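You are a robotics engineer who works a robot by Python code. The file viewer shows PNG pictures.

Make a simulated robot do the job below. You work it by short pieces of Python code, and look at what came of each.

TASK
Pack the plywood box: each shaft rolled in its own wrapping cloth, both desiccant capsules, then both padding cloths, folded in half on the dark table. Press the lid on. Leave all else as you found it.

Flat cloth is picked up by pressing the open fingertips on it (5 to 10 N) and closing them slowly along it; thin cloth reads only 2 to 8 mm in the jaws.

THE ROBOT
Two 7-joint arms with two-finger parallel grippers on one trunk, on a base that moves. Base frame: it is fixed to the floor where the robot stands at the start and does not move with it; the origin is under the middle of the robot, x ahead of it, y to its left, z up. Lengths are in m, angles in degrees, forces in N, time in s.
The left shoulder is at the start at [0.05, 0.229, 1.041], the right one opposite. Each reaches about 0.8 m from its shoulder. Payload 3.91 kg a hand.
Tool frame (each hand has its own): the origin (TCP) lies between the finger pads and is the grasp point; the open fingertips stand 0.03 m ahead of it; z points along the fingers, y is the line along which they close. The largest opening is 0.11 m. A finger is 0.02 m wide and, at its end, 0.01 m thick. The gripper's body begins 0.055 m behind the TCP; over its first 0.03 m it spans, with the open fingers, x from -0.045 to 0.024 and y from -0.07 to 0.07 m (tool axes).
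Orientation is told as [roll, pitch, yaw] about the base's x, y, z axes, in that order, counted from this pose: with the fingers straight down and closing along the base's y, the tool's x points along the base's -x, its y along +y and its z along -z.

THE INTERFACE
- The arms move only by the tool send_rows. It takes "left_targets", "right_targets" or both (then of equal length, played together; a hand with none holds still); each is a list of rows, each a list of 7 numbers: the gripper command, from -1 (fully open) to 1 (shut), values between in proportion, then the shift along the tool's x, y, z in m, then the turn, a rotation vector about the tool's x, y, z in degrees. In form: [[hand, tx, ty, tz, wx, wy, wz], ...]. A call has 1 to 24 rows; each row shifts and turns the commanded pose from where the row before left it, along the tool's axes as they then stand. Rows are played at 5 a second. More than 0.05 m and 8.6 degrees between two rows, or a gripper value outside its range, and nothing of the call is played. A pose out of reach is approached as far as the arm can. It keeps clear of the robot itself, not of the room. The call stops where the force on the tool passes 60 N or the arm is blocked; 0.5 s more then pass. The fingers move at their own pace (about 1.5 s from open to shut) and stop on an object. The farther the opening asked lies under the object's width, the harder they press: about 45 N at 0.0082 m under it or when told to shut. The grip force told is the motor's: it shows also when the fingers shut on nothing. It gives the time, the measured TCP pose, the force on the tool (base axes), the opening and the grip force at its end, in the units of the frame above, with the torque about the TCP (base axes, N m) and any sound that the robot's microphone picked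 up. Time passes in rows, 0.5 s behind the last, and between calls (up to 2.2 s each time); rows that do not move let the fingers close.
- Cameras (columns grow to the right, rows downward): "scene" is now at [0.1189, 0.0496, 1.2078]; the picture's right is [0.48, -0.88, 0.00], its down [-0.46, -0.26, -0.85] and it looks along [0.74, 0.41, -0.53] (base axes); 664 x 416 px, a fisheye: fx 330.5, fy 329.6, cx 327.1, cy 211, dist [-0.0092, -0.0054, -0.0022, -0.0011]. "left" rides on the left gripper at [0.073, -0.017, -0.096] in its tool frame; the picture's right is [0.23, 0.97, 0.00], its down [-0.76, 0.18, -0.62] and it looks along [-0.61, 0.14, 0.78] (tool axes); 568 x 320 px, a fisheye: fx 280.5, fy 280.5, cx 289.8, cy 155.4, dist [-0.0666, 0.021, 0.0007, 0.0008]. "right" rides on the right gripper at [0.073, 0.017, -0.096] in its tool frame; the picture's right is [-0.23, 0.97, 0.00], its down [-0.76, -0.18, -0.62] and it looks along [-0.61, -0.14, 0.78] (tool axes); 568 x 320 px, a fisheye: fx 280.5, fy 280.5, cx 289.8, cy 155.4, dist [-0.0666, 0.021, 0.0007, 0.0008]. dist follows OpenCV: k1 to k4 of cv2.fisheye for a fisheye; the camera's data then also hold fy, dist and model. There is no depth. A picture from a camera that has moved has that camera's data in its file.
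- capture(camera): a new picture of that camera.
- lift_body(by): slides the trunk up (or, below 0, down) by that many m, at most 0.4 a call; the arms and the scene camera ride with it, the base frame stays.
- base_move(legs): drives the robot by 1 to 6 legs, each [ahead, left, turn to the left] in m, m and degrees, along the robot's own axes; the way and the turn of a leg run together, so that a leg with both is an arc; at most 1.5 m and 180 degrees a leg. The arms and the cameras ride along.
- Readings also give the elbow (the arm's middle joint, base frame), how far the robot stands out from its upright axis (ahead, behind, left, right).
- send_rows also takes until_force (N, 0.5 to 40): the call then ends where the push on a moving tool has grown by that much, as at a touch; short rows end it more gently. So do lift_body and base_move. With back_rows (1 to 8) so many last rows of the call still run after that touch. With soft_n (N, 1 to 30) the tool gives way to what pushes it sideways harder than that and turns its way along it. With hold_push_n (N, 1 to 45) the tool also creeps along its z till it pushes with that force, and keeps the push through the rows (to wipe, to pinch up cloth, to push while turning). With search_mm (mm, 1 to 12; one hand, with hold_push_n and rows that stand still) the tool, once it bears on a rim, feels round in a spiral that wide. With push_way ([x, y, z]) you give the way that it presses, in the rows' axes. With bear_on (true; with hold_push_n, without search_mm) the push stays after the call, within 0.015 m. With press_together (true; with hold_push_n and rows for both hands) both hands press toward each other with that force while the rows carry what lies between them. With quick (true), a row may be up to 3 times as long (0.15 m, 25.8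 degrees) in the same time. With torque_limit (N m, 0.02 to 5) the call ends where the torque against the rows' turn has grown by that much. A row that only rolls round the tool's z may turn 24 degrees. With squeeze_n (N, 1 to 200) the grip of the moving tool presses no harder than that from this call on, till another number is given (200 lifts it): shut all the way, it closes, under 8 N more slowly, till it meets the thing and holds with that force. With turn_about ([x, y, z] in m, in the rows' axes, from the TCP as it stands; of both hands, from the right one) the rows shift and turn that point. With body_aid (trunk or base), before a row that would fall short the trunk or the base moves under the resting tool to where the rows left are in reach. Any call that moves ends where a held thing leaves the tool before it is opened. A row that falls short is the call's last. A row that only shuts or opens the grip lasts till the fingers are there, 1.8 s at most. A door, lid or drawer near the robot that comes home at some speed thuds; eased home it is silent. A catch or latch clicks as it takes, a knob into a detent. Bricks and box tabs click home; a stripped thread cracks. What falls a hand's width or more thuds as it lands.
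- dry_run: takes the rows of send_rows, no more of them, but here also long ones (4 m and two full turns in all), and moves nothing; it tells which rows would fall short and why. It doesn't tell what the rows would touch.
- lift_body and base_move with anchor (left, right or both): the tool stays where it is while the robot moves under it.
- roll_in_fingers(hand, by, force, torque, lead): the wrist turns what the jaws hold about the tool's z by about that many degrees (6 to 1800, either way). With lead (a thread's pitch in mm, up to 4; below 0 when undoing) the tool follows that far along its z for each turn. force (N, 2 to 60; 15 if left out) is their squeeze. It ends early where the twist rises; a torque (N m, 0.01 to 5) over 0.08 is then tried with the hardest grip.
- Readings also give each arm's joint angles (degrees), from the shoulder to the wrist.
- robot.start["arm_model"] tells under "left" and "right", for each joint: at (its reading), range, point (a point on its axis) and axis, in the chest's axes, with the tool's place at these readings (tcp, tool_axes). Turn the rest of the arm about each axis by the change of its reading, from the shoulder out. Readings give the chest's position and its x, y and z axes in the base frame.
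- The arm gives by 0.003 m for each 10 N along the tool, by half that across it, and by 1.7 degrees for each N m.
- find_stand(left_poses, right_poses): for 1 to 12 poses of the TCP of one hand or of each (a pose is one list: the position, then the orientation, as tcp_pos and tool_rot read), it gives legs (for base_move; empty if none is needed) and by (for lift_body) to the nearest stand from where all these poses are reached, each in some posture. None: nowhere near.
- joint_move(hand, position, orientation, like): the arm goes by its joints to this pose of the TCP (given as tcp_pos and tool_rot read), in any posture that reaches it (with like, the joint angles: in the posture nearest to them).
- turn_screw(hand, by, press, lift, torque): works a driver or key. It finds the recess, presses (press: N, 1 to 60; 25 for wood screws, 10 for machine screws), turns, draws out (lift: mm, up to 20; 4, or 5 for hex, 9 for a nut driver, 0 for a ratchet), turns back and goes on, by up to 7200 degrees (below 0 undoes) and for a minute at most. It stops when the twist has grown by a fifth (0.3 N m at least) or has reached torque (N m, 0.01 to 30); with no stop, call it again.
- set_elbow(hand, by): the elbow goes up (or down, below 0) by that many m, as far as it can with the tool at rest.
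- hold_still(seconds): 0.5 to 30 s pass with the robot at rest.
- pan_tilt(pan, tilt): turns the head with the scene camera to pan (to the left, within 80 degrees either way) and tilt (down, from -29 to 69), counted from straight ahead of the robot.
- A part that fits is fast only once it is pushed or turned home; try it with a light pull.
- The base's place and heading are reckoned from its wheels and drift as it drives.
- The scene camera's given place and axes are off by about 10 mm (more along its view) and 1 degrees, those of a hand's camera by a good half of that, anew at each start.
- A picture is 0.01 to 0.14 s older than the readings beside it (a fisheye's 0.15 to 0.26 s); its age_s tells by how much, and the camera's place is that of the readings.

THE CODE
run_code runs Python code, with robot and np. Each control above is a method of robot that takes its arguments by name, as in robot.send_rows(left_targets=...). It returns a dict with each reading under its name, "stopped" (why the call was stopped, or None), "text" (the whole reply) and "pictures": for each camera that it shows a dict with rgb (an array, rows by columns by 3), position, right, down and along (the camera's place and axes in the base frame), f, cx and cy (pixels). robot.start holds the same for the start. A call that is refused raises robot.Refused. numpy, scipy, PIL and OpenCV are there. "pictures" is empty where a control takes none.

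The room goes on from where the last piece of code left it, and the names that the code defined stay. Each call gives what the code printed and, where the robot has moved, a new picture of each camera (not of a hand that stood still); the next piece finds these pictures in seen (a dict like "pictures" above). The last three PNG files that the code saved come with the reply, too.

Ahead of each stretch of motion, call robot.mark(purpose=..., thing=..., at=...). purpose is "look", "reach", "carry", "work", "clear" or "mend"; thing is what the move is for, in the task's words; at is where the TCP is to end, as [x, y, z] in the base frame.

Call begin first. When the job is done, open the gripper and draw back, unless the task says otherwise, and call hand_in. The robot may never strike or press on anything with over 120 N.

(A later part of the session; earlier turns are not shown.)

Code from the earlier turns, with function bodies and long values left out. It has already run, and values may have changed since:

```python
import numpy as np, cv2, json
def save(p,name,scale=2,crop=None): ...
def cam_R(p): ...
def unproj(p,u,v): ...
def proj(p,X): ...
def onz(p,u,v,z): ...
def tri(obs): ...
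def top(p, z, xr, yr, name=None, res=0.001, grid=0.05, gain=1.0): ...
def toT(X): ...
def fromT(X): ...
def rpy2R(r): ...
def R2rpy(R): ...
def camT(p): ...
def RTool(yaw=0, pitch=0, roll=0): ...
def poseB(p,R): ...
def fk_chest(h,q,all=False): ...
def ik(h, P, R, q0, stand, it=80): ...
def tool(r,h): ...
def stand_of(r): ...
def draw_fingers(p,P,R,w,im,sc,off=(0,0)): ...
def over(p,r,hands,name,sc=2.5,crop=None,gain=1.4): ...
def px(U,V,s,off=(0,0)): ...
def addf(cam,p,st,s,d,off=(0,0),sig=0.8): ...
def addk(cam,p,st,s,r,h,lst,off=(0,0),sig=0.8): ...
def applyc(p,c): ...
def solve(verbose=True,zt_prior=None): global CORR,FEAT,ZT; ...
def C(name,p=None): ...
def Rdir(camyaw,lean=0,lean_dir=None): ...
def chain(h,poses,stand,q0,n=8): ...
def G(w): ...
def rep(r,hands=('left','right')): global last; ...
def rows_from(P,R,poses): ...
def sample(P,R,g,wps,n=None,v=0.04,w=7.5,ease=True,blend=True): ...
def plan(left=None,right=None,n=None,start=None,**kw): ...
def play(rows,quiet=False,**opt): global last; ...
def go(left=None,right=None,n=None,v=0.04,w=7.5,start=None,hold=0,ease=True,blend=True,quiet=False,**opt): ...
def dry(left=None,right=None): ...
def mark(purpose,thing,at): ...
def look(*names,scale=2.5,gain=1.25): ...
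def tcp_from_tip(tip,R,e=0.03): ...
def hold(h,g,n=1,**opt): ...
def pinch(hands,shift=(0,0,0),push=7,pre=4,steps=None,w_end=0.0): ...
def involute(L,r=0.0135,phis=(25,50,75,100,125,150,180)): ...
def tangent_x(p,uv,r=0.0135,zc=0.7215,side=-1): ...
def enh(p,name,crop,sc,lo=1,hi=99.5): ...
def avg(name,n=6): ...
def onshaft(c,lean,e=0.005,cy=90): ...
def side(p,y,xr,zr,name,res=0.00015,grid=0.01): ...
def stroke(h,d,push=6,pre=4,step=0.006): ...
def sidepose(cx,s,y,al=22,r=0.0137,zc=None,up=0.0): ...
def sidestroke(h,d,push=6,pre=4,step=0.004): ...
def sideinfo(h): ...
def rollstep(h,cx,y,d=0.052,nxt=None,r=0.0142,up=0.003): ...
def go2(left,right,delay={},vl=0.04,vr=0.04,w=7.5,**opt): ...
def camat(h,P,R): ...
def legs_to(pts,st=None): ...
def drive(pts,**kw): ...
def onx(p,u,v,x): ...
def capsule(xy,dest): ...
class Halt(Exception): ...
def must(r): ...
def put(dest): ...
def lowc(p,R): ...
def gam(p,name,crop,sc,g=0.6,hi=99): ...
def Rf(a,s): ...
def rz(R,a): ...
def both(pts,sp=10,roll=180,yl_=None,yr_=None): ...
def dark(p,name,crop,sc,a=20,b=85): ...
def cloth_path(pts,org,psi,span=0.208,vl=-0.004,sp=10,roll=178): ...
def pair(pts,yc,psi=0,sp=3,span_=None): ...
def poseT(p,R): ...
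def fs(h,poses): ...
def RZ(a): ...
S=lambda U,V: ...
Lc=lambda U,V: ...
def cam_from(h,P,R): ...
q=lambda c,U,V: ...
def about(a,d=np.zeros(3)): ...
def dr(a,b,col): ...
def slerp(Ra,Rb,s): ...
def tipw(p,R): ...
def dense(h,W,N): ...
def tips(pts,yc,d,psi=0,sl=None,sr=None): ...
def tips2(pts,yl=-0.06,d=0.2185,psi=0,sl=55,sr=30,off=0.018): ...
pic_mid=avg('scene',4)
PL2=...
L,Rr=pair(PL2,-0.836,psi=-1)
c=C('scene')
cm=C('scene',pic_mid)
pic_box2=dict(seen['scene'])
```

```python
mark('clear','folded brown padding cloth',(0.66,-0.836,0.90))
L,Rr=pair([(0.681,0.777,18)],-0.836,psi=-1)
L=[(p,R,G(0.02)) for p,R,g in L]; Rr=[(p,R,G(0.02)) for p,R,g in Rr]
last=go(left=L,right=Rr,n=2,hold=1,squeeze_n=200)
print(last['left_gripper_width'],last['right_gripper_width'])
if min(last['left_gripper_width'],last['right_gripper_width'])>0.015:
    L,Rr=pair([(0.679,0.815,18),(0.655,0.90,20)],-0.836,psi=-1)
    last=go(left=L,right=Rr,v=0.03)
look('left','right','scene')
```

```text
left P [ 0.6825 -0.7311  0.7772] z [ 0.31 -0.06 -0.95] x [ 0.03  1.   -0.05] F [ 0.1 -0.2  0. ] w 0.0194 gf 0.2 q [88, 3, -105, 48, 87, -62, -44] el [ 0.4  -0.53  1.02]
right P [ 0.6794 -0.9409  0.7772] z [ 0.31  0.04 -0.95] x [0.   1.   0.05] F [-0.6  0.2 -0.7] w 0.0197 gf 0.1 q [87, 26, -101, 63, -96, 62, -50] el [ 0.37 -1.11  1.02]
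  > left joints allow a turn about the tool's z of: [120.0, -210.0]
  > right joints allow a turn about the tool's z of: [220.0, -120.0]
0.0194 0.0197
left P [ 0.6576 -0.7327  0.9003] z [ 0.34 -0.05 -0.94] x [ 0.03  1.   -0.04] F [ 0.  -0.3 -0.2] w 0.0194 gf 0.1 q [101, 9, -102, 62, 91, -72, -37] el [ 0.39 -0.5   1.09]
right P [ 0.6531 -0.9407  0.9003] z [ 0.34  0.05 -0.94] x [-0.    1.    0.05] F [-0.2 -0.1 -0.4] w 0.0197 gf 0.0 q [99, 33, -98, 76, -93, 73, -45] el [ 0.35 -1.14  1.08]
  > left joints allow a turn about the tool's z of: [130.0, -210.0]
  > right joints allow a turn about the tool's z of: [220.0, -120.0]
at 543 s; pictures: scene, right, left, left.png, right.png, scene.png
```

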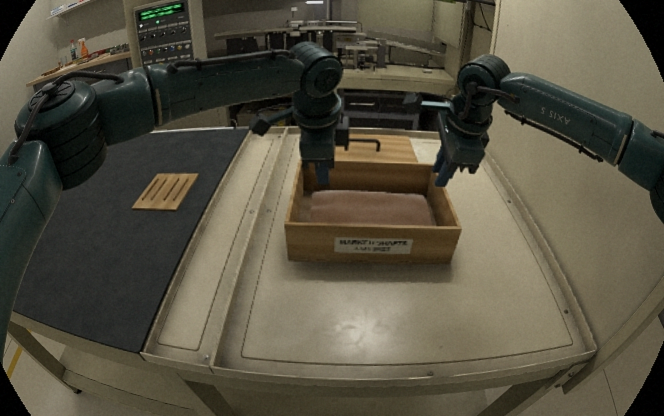

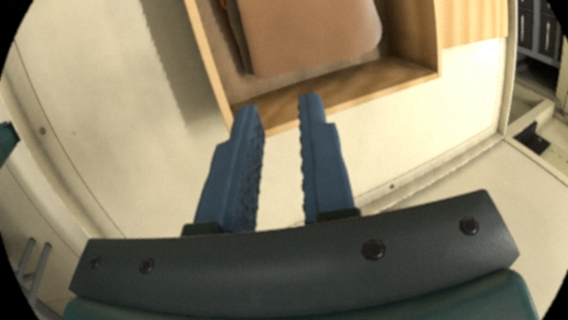

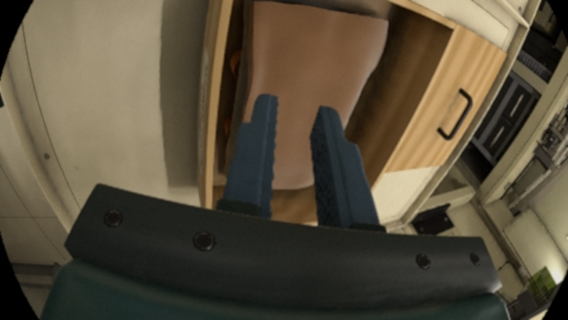

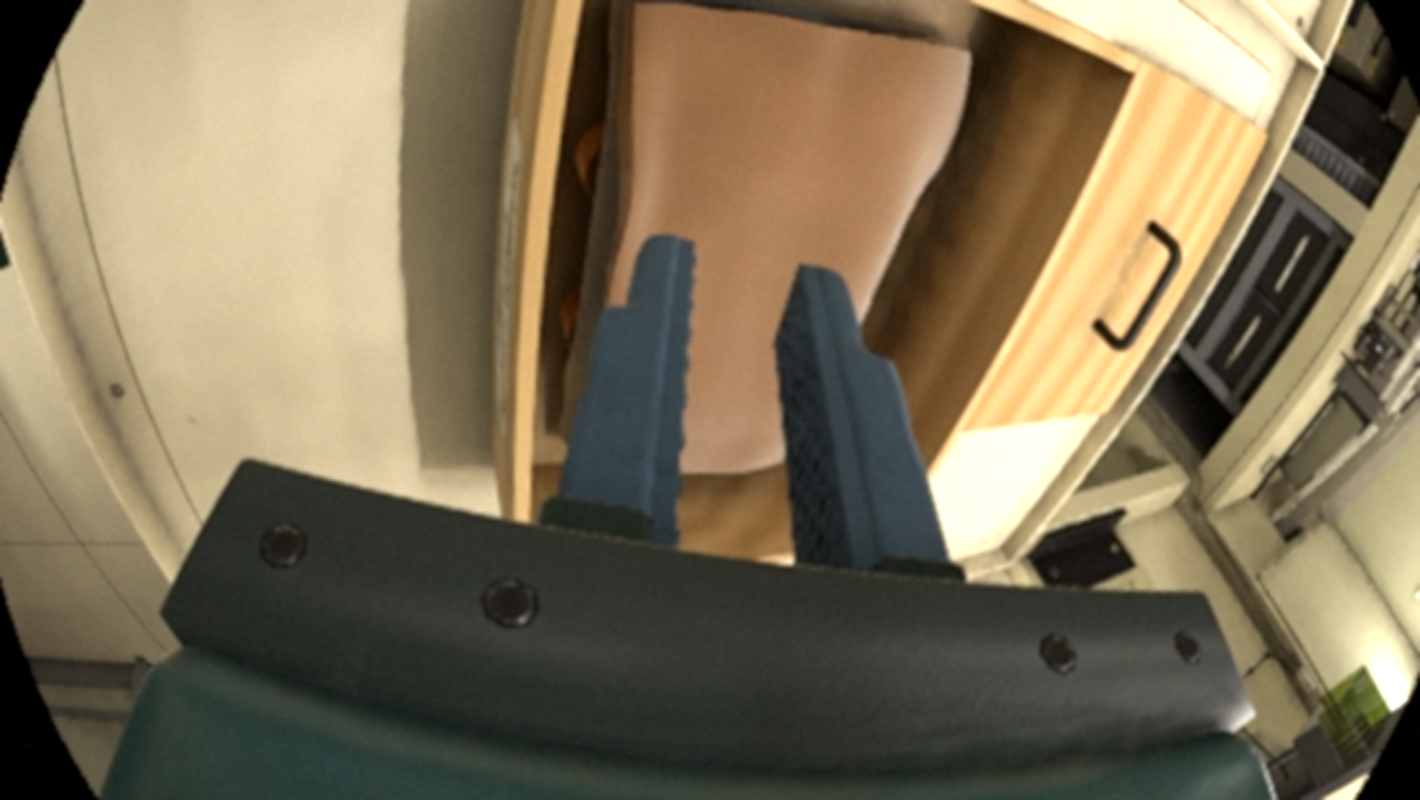

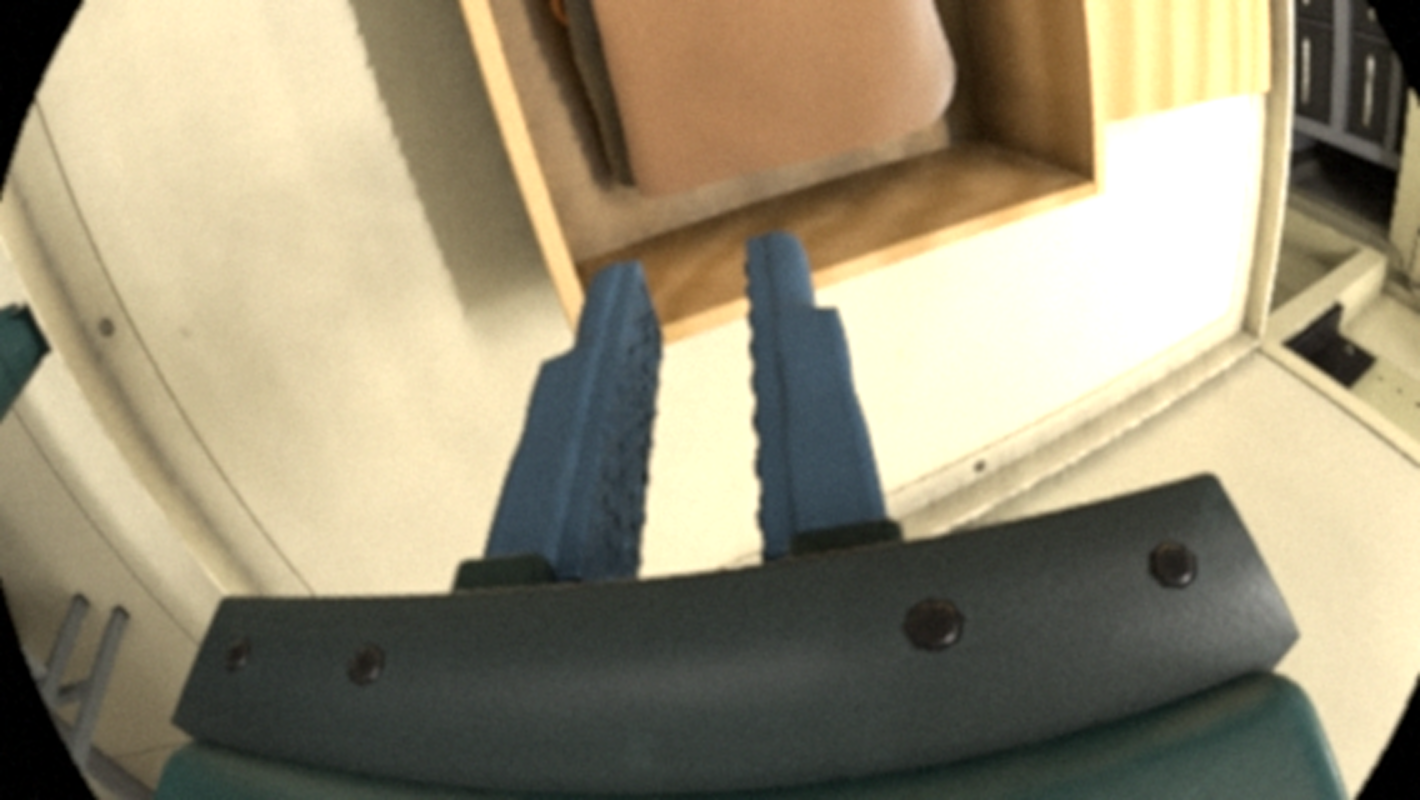

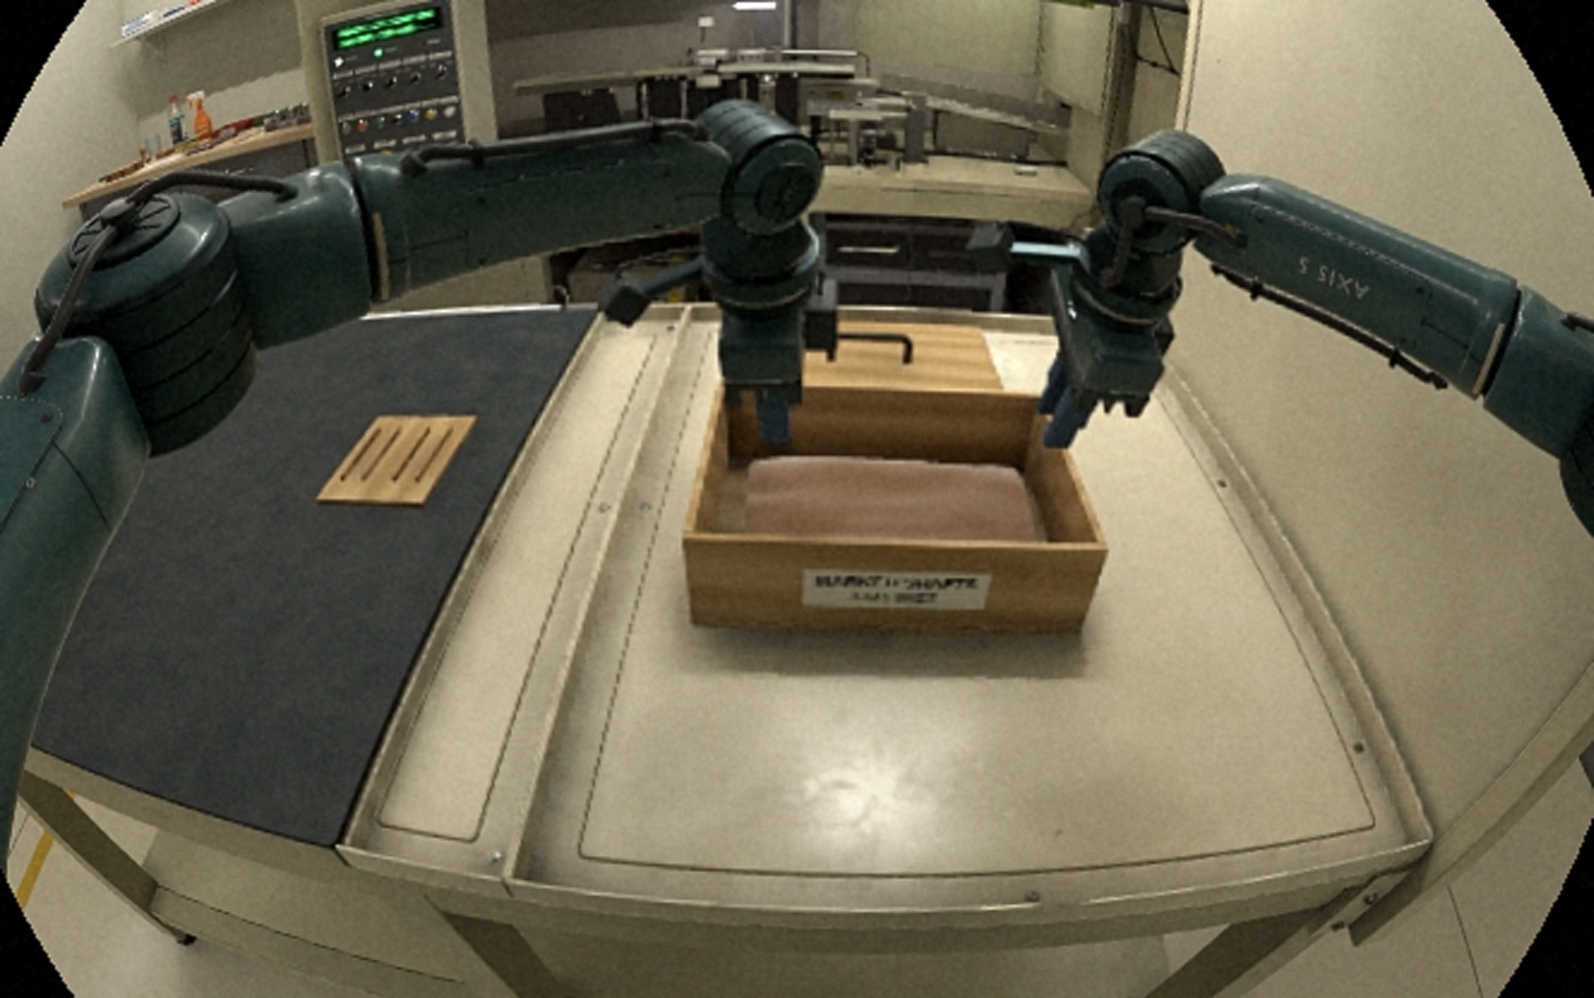

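```python
for n in ('scene','left','right'): avg(n,6)
pics_box3={n:dict(seen[n]) for n in seen}
c=C('scene'); cl=C('left'); cr=C('right'); c2=C('scene',pic_box2)
gam(cl,'a.png',(410,60,510,170),8,g=0.9); gam(c2,'b.png',(320,120,430,175),10,g=0.9)
for a,b in [((828,361),(1149,226)),((909,362),(1096,323)),((832,340),(1175,250)),((907,341),(1124,343)),((981,328),(1108,412))]:
    print(tri([(c2,*px(*a,2.4)),(cl,*px(*b,2.5))]))
for lean in (0,30,50,70):
    fs('right',[((1.10,-0.836,0.74),Rf(lean,0))])
    fs('left',[((1.10,-0.836,0.74),Rf(lean,0))])
    fs('right',[((1.10,-0.836,0.74),Rf(-lean,0))])
```

```text
(array([ 1.0566, -0.7802,  0.7188]), [array([-0.6,  1. ]), array([1. , 1.7])])
(array([ 1.089 , -0.8868,  0.7014]), [array([-0.6,  1.6]), array([1.5, 2.1])])
(array([ 1.074 , -0.7853,  0.7394]), [array([-0.5,  1.2]), array([1.2, 1.7])])
(array([ 1.0977, -0.8836,  0.729 ]), [array([-0.4,  1.3]), array([1.2, 1.6])])
(array([ 1.2173, -1.0087,  0.6966]), [array([-0.4,  1.5]), array([1.2, 1.5])])
right none legs: None
by: None
left none legs: None
by: None
right none legs: None
by: None
right none legs: None
by: None
left none legs: None
by: None
right none legs: None
by: None
right none legs: None
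by: None
left none legs: None
by: None
right none legs: None
by: None
right none legs: None
by: None
left none legs: None
by: None
right none legs: None
by: None
at 543 s; pictures: scene, a.png, b.png
```

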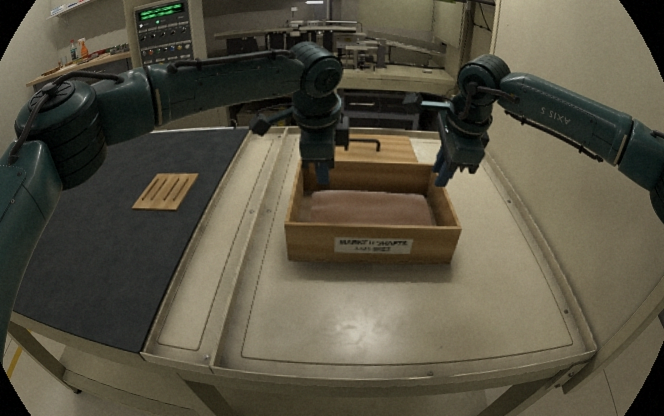

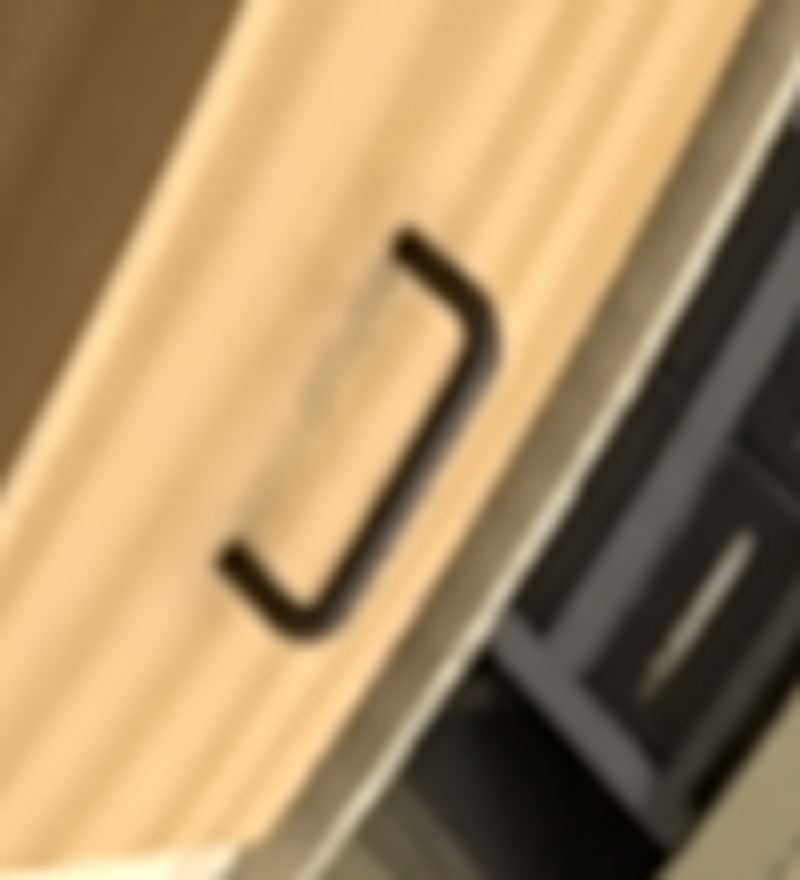

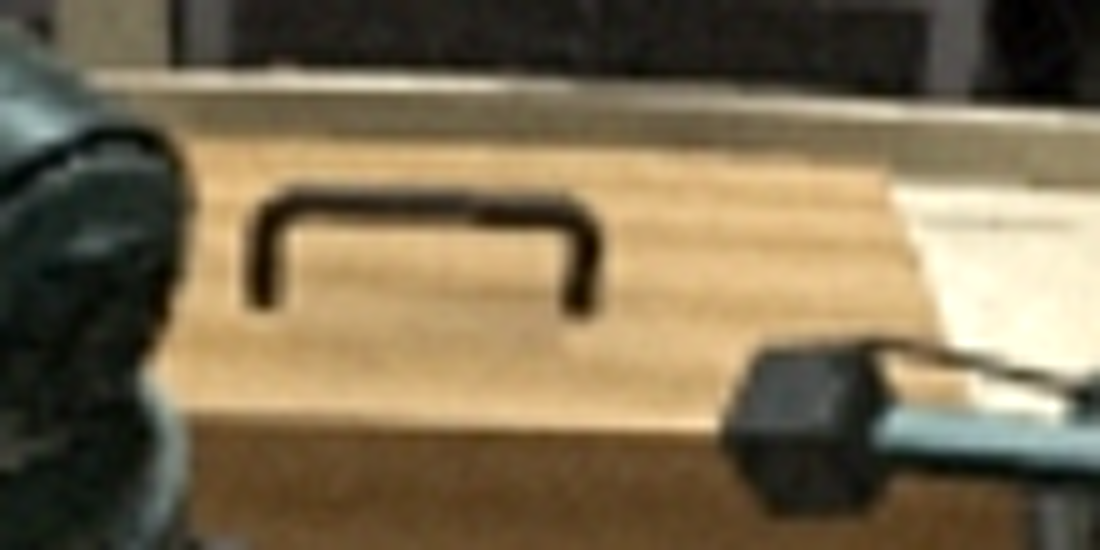

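```python
print(robot.start['text'][:900])
print(tri([(cm,*px(1290,30,2.4)),(cl,*px(1355,705,2.5))]))
gam(cm,'a.png',(470,0,640,150),6,g=0.8)
gam(cl,'b.png',(400,160,568,320),6,g=0.8)
gam(c,'c.png',(420,0,520,140),6,g=0.8)
```

```text
clock: 0.0
left_tcp_pos: [0.3597, 0.4109, 0.8772]
left_tool_rot: [0.5, -0.1, -0.1]
left_wrist_force: [0.0, 0.0, 0.0]
left_torque: [0.0, 0.0, 0.0]
left_gripper_width: 0.1099
left_gripper_force: 0.2
left_joint angles: [44.6, 84.5, -37.0, 115.6, 89.3, -98.8, 29.0]
left_elbow: [0.0908, 0.536, 1.0228]
right_tcp_pos: [0.416, 0.0138, 0.8812]
right_tool_rot: [-0.4, -0.1, 0.0]
right_wrist_force: [0.0, 0.0, 0.0]
right_torque: [0.0, 0.0, 0.0]
right_gripper_width: 0.1099
right_gripper_force: 0.0
right_joint angles: [88.5, 12.6, -82.8, 95.2, -91.0, 97.4, -97.6]
right_elbow: [0.3569, -0.277, 1.0352]
trunk travel left (down, up): [-0.261, 0.242]
robot x, y, heading: [0.0, 0.003, 0.1]
stands out: [0.46, 0.3, 0.6, 0.33]
chest position: [-0.0, 0.0, 1.0412]
chest axes: [[1.0, 0.0, 0.0], [0.0, 1.0, 0.0], [0.0, 0.0, 1.0]]
head pan, tilt: [29.0, 32.1]
(array([ 1.8778, -1.3037,  1.2383]), [array([-0.9,  0.8]), array([-0.1,  1.7])])
at 543 s; pictures: a.png, b.png, c.png
```

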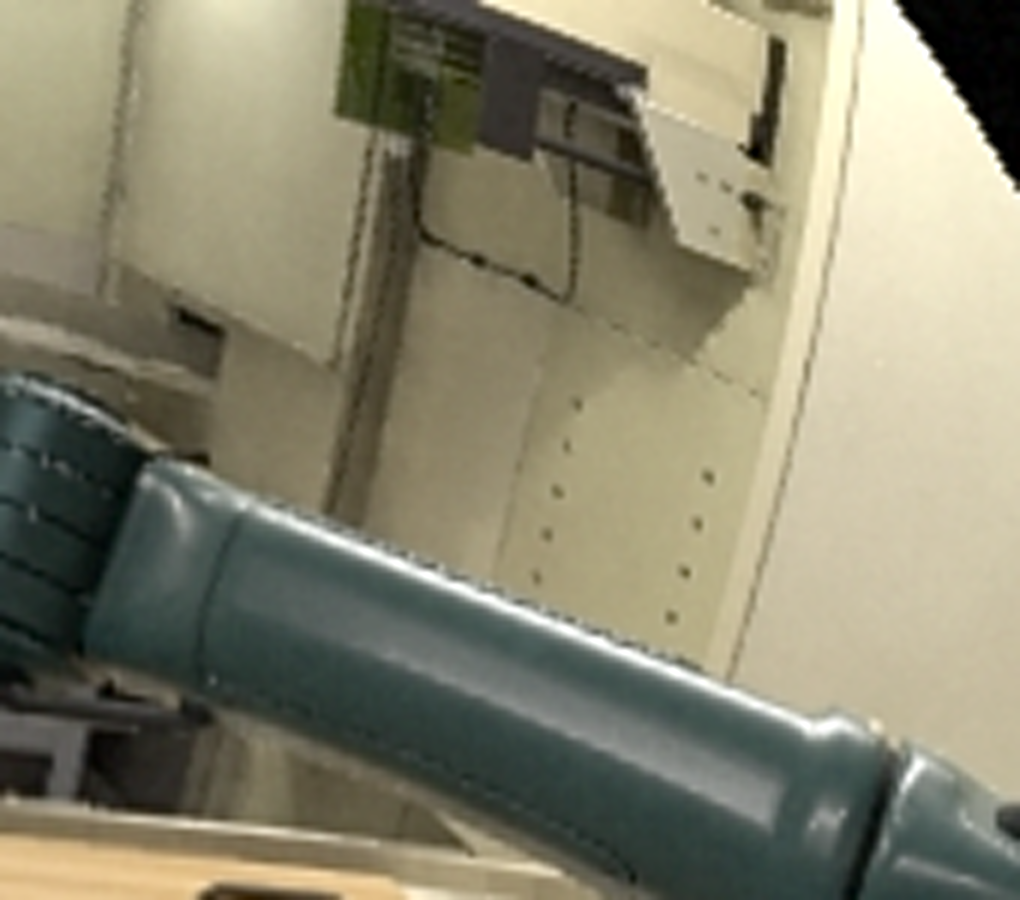

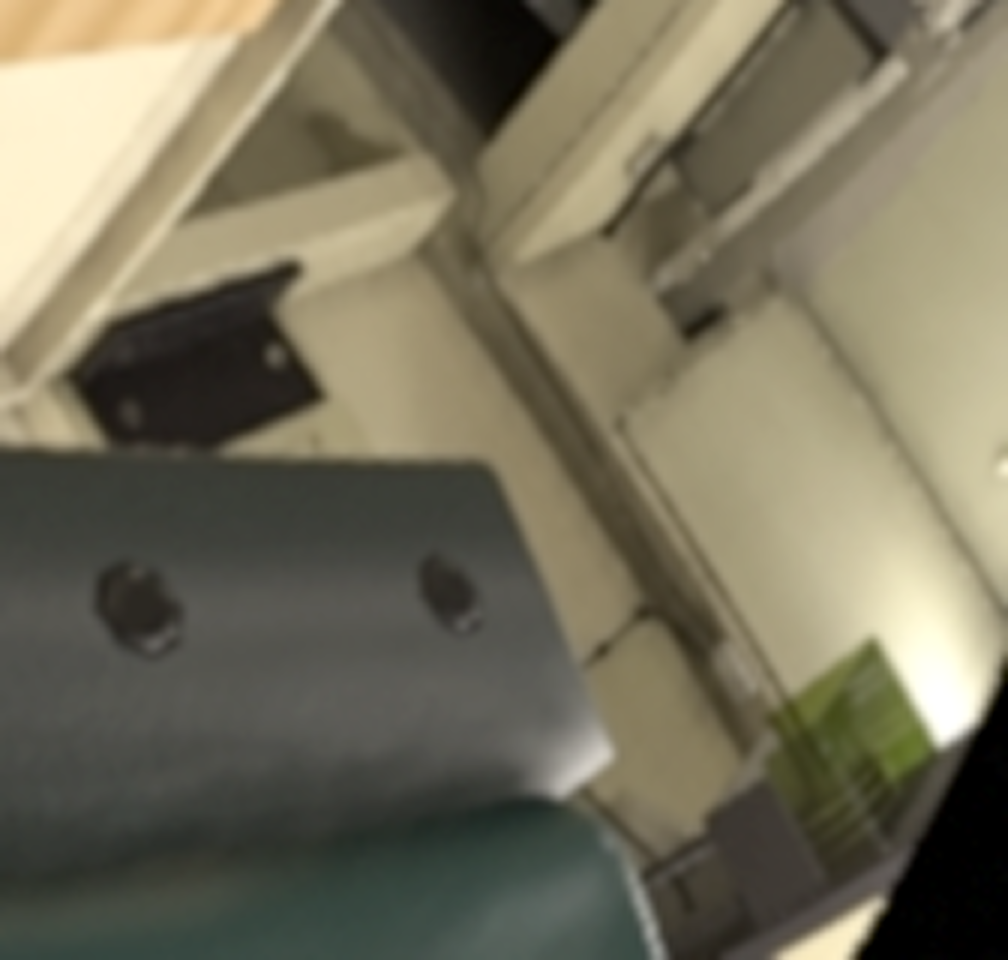

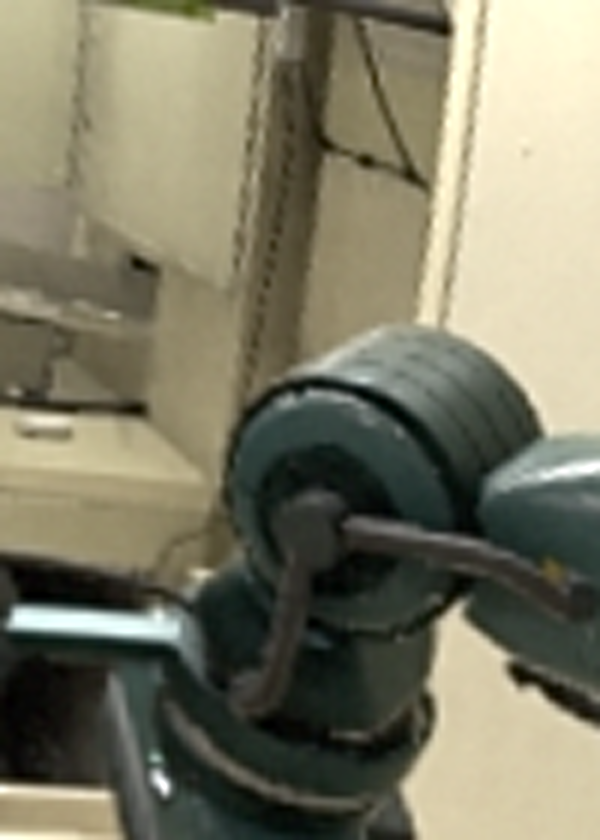

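```python
st=stand_of(last)
def rf(a,l,z,st_=None):
    s=stand_of(last) if st_ is None else st_; h=np.radians(s[2])
    return np.array([s[0]+a*np.cos(h)-l*np.sin(h),s[1]+a*np.sin(h)+l*np.cos(h),z])
WL=[(rf(0.43,0.05,0.87),Rf(5,0),None)]
WR=[(rf(0.42,-0.27,0.90),Rdir(55,5,-35),G(0.05))]
chain('left',[tool(last,'left'),WL[0][:2]],st,last['left_joint angles'])
chain('right',[tool(last,'right'),WR[0][:2]],st,last['right_joint angles'])
dry(left=WL,right=WR)
# the aisle stand, by my own arm model
for S2 in [(1.61,-0.72,-90,1.04),(1.63,-0.75,-105,1.04),(1.66,-0.75,-120,1.04)]:
    print(S2)
    q0=[60,60,-60,100,-90,90,-20]
    Rz=RZ(S2[2])
    q,e,el=ik('right',rf(0.42,-0.27,0.90,S2),Rz@Rdir(55,5,-35),last['right_joint angles'],S2)
    Rg=Rdir(-90,22,180)
    chain('right',[(rf(0.42,-0.27,0.90,S2),Rz@Rdir(55,5,-35)),((1.13,-0.836,0.85),Rg),((1.10,-0.836,0.74),Rg),((1.08,-0.836,0.85),Rg),((0.77,-0.836,0.85),Rg),((0.77,-0.836,0.82),Rg)],S2,q)
```

```text
[ 0.468 -0.709  0.87 ] [101.  24. -98. 104.  94. -83. -10.] err 0.000/0.000 elbow [ 0.38 -0.42  1.09]
[ 0.456 -1.029  0.9  ] [ 107.   61. -101.  115.  -86.   90.   -2.] err 0.000/0.000 elbow [ 0.25 -1.25  1.08]
DRY: every row is in reach
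(1.61, -0.72, -90, 1.04)
[ 1.13  -0.836  0.85 ] [  67.  143.  -86.  143. -112.   74.   16.] err 0.060/0.063 elbow [ 1.18 -0.55  1.13]
[ 1.1   -0.836  0.74 ] [  47.  125. -101.  139. -139.   53.   40.] err 0.000/0.054 elbow [ 1.11 -0.65  1.15]
[ 1.08  -0.836  0.85 ] [  52.  144.  -82.  141. -109.   59.   12.] err 0.000/0.000 elbow [ 1.18 -0.59  1.19]
[ 0.77  -0.836  0.85 ] [ 58. 114. -85.  62. -82.  57. -48.] err 0.000/0.000 elbow [ 1.09 -0.68  1.1 ]
[ 0.77  -0.836  0.82 ] [ 52. 112. -89.  61. -75.  50. -48.] err 0.000/0.000 elbow [ 1.09 -0.69  1.1 ]
(1.63, -0.75, -105, 1.04)
[ 1.13  -0.836  0.85 ] [  70.  119.  -80.  143. -112.   83.   16.] err 0.019/0.019 elbow [ 1.16 -0.54  1.09]
[ 1.1   -0.836  0.74 ] [  44.  110.  -85.  134. -133.   61.   30.] err 0.000/0.013 elbow [ 1.12 -0.61  1.1 ]
[ 1.08  -0.836  0.85 ] [  46.  124.  -66.  136. -108.   66.   11.] err 0.000/0.000 elbow [ 1.17 -0.57  1.16]
[ 0.77  -0.836  0.85 ] [  43.   92.  -49.   53. -100.   69.  -50.] err 0.000/0.000 elbow [ 1.09 -0.67  1.04]
[ 0.77  -0.836  0.82 ] [ 39.  91. -50.  53. -97.  64. -49.] err 0.000/0.000 elbow [ 1.09 -0.68  1.04]
(1.66, -0.75, -120, 1.04)
[ 1.13  -0.836  0.85 ] [  91.   91.  -94.  132. -114.   92.   12.] err 0.000/0.000 elbow [ 1.16 -0.54  1.04]
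[ 1.1   -0.836  0.74 ] [  64.   86.  -88.  122. -128.   74.   15.] err 0.000/0.000 elbow [ 1.15 -0.56  1.02]
[ 1.08  -0.836  0.85 ] [  68.   91.  -71.  123. -113.   88.    3.] err 0.000/0.000 elbow [ 1.16 -0.54  1.04]
[ 0.77  -0.836  0.85 ] [  87.   49.  -78.    8. -108.   68.  -70.] err 0.004/0.004 elbow [ 1.14 -0.76  1.03]
[ 0.77  -0.836  0.82 ] [ 84.  49. -88.   8. -96.  64. -69.] err 0.005/0.005 elbow [ 1.14 -0.76  1.02]
at 543 s; pictures: scene
```

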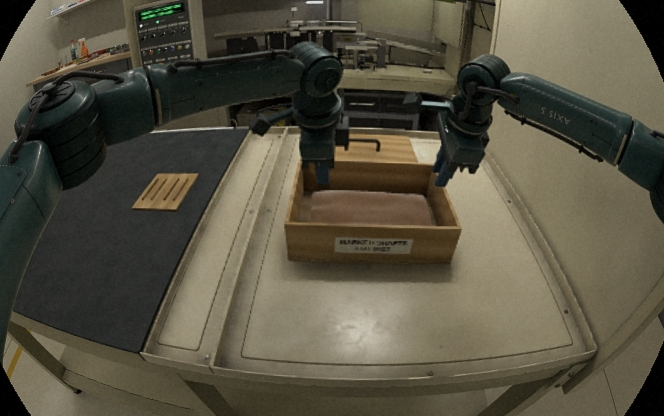

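```python
WL=[(rf(0.43,0.11,0.87),Rf(5,0),None)]
WR=[(rf(0.45,-0.13,0.90),Rdir(85,12,0),G(0.05))]
chain('left',[tool(last,'left'),WL[0][:2]],st,last['left_joint angles'])
P0,Ra=tool(last,'right')
chain('right',[(P0,Ra),((P0+WR[0][0])/2,slerp(Ra,WR[0][1],0.5)),WR[0][:2]],st,last['right_joint angles'])
t=dry(left=WL,right=WR)
c=C('scene')
for U,V in [(1355,940),(1500,790),(1590,675)]:
    d=unproj(c,*px(U,V,2.4)); print(c['position']+d*(-1.27-c['position'][1])/d[1])
```

```text
[ 0.468 -0.649  0.87 ] [101.  35. -98. 110.  93. -84. -15.] err 0.000/0.000 elbow [ 0.35 -0.37  1.08]
[ 0.57  -0.915  0.9  ] [101.  38. -96.  96. -94.  80. -29.] err 0.000/0.000 elbow [ 0.34 -1.16  1.08]
[ 0.487 -0.89   0.9  ] [105.  39. -99. 111. -90.  82. -13.] err 0.000/0.000 elbow [ 0.33 -1.17  1.1 ]
DRY: every row is in reach
[ 0.3409 -1.27    0.5524]
[ 0.3527 -1.27    0.7843]
[ 0.3554 -1.27    0.9062]
at 543 s; pictures: scene
```

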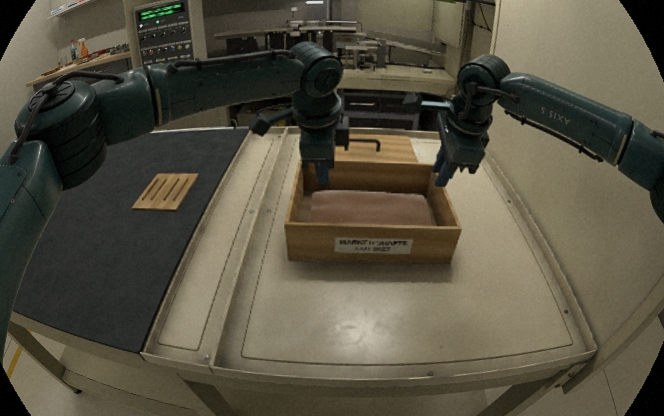

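```python
mark('look','way round the table to the lid',tool(last,'right')[0])
last=robot.pan_tilt(pan=62,tilt=32)
look('scene')
```

```text
at 544 s; pictures: scene, scene.png
```

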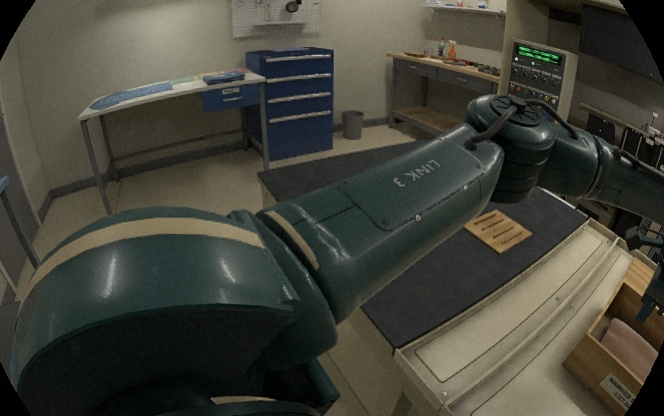

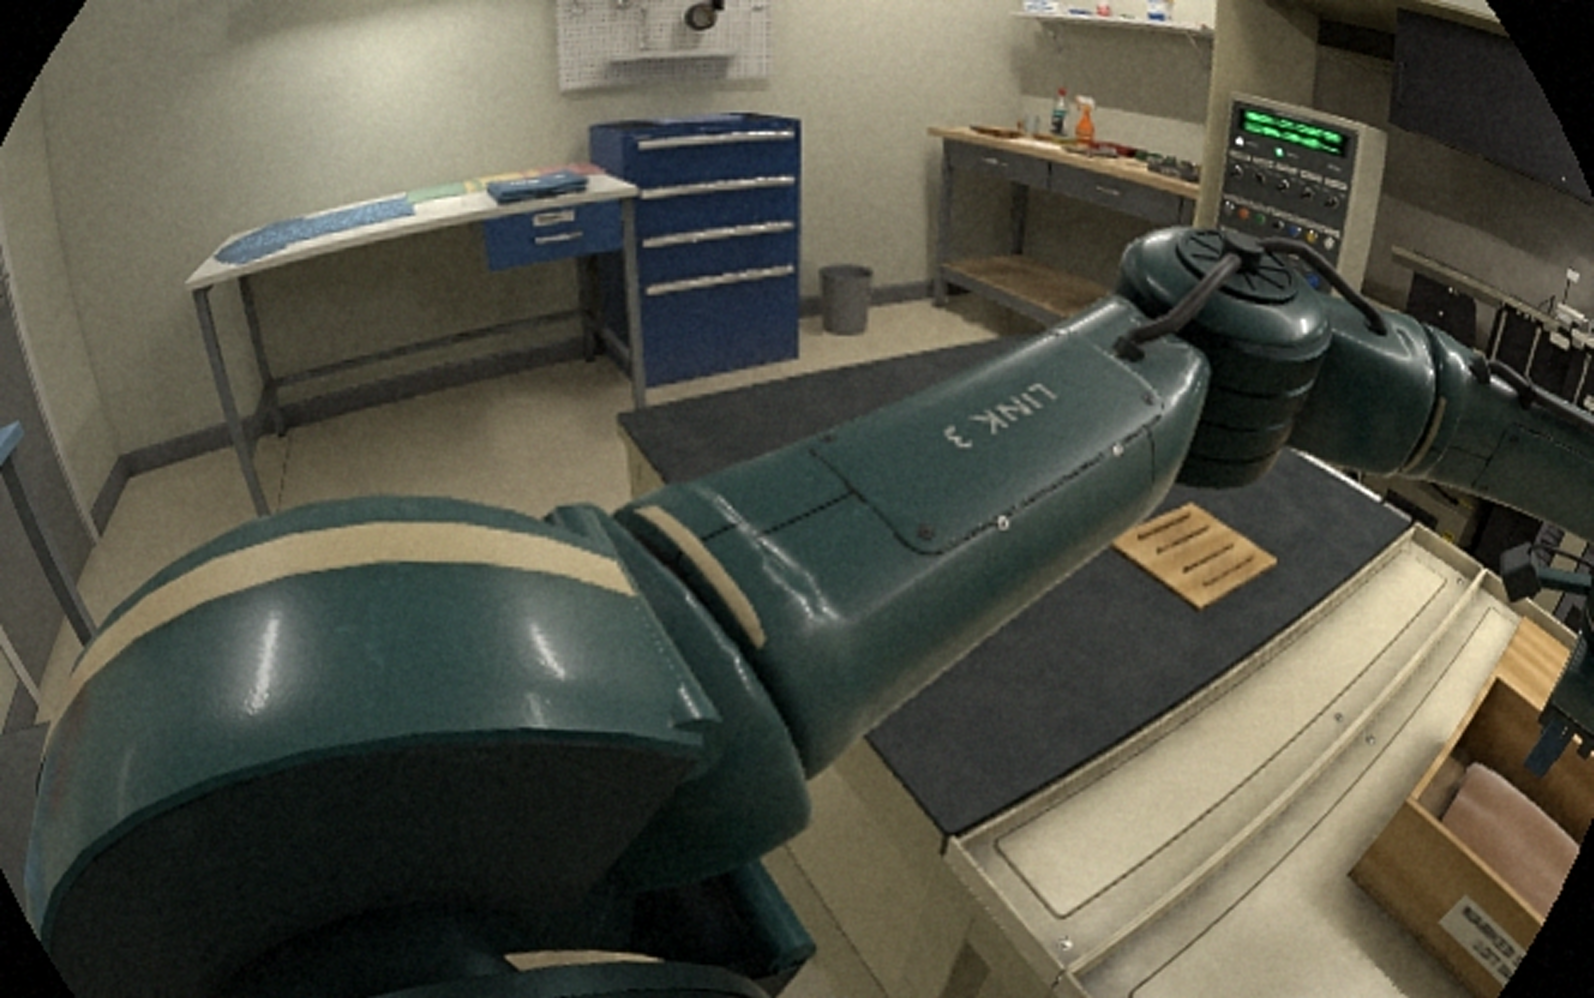

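```python
c=C('scene')
for nm,U,V in [('desk leg r',640,408),('desk leg l',264,516),('cab l',648,386),('cab r',798,358),('bin',845,333),('wall corner',128,476),('left leg',92,645),('door',95,545),('x',38,705),('floor near',550,510),('floor near2',400,497),('fl3',200,545)]:
    print(nm,onz(c,*px(U,V,2.4),0.0))
for z in (0.7,0.8,0.9): print(onz(c,*px(20,425,2.4),z))
print(onz(c,*px(618,414,2.4),0.708))
```

```text
desk leg r [0.8865 1.8655 0.    ]
desk leg l [-0.5045  1.785   0.    ]
cab l [0.9812 2.045  0.    ]
cab r [1.6264 2.0173 0.    ]
bin [1.9684 2.1945 0.    ]
wall corner [-1.2557  2.5351  0.    ]
left leg [-1.091   1.3089  0.    ]
door [-1.2624  1.9683  0.    ]
x [-1.2558  1.0907  0.    ]
floor near [0.4171 1.3286 0.    ]
floor near2 [-0.0156  1.651   0.    ]
fl3 [-0.744   1.7145  0.    ]
[-0.9808  1.2643  0.7   ]
[-0.7551  0.8695  0.8   ]
[-0.5294  0.4747  0.9   ]
[0.3935 0.3567 0.708 ]
at 544 s; pictures: none, as the robot has not moved
```

```python
mark('reach','lid (way round the table)',(0.72,0.70,0.90))
last=drive([(-0.08,-0.60,0),(-0.08,0.64,0),(0.12,0.88,0)])
if last['stopped'] is None:
    last=robot.pan_tilt(pan=-25,tilt=36)
    look('scene')
```

```text
left P [0.757  0.9342 0.9002] z [ 0.33 -0.06 -0.94] x [ 0.05  1.   -0.04] F [-0.  -0.7 -0.1] w 0.0194 gf 0.0 q [101, 9, -102, 62, 91, -72, -37] el [0.5  1.17 1.09]
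right P [0.7489 0.7266 0.8998] z [ 0.34  0.04 -0.94] x [0.02 1.   0.05] F [-0.2  0.1 -0.6] w 0.0197 gf 0.0 q [99, 33, -98, 76, -93, 73, -45] el [0.45 0.53 1.08]
stand [ 0.136  0.92  -1.2    1.037] [0.66, 0.3, 0.33, 0.45]
at 561 s; pictures: scene, right, left, scene.png
```

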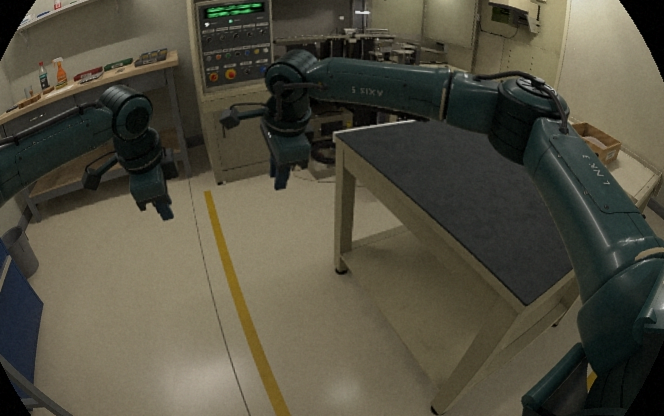

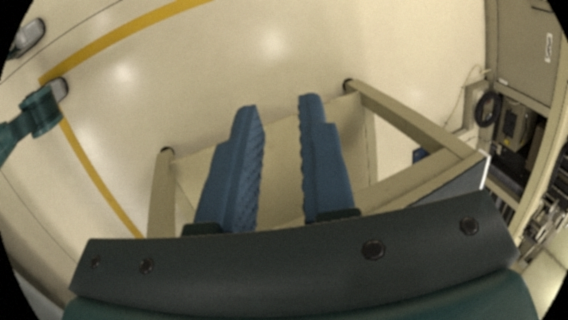

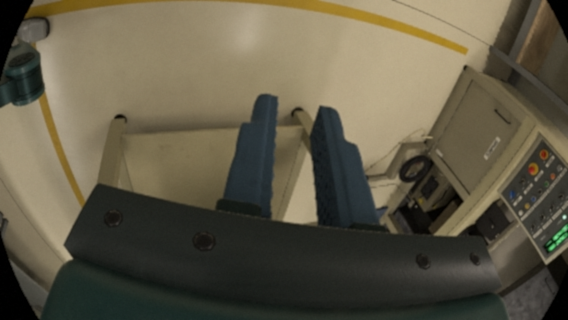

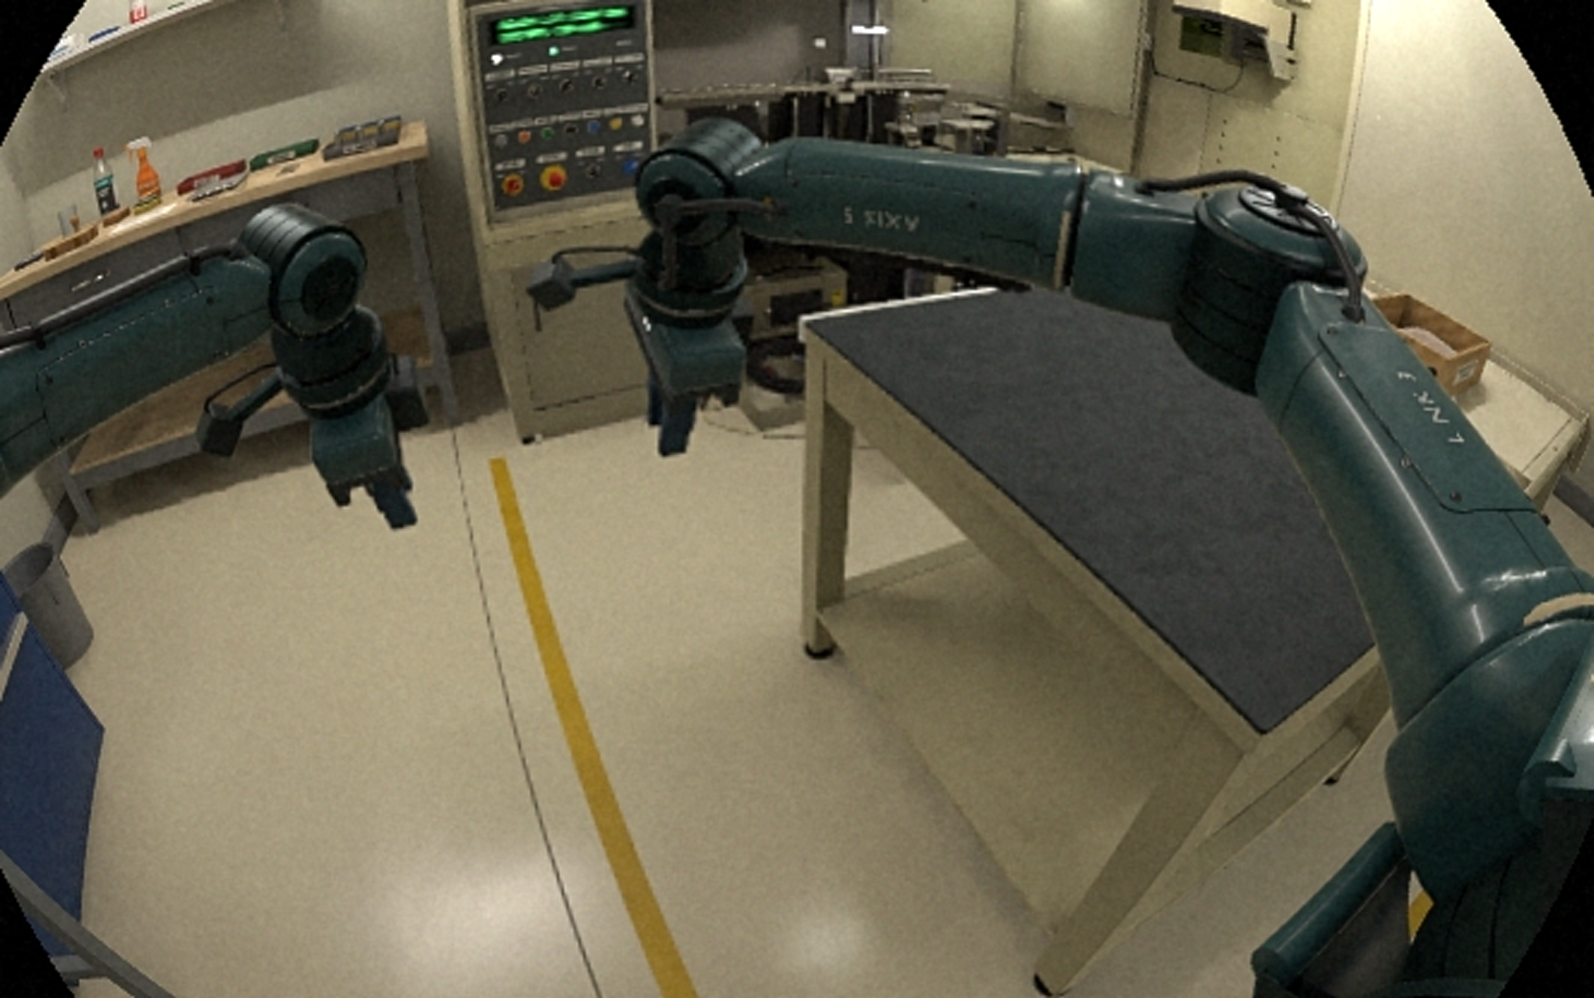

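```python
for n in ('scene','left','right'): avg(n,6)
pics_c={n:dict(seen[n]) for n in seen}
c=C('scene'); cl=C('left'); cr=C('right')
for nm,U,V,z in [('tbl far corner',805,318,0.708),('tbl near corner',1262,733,0.708),('far leg',820,655,0),('near leg',1045,990,0),('mach foot',528,442,0),('mach base',650,420,0),('cable',765,436,0),('cable',720,428,0)]:
    print(nm,onz(c,*px(U,V,2.4),z))
gam(cr,'a.png',(380,40,540,220),6,g=0.9)
gam(cl,'b.png',(340,90,480,240),6,g=0.8)
gam(cr,'c.png',(0,0,130,170),6,g=0.8)
print(onz(cr,420,155,0),onz(cr,412,165,0),onz(cr,441,125,0))
```

```text
tbl far corner [1.2795 0.3384 0.708 ]
tbl near corner [0.3888 0.3768 0.708 ]
far leg [1.2272 0.3203 0.    ]
near leg [0.4237 0.3562 0.    ]
mach foot [2.3552 0.6984 0.    ]
mach base [2.3035 0.3254 0.    ]
cable [2.0588 0.0544 0.    ]
cable [2.1605 0.1536 0.    ]
[ 1.663  -0.3057  0.    ] [ 1.5978 -0.3516  0.    ] [ 1.8426 -0.16    0.    ]
at 561 s; pictures: a.png, b.png, c.png
```

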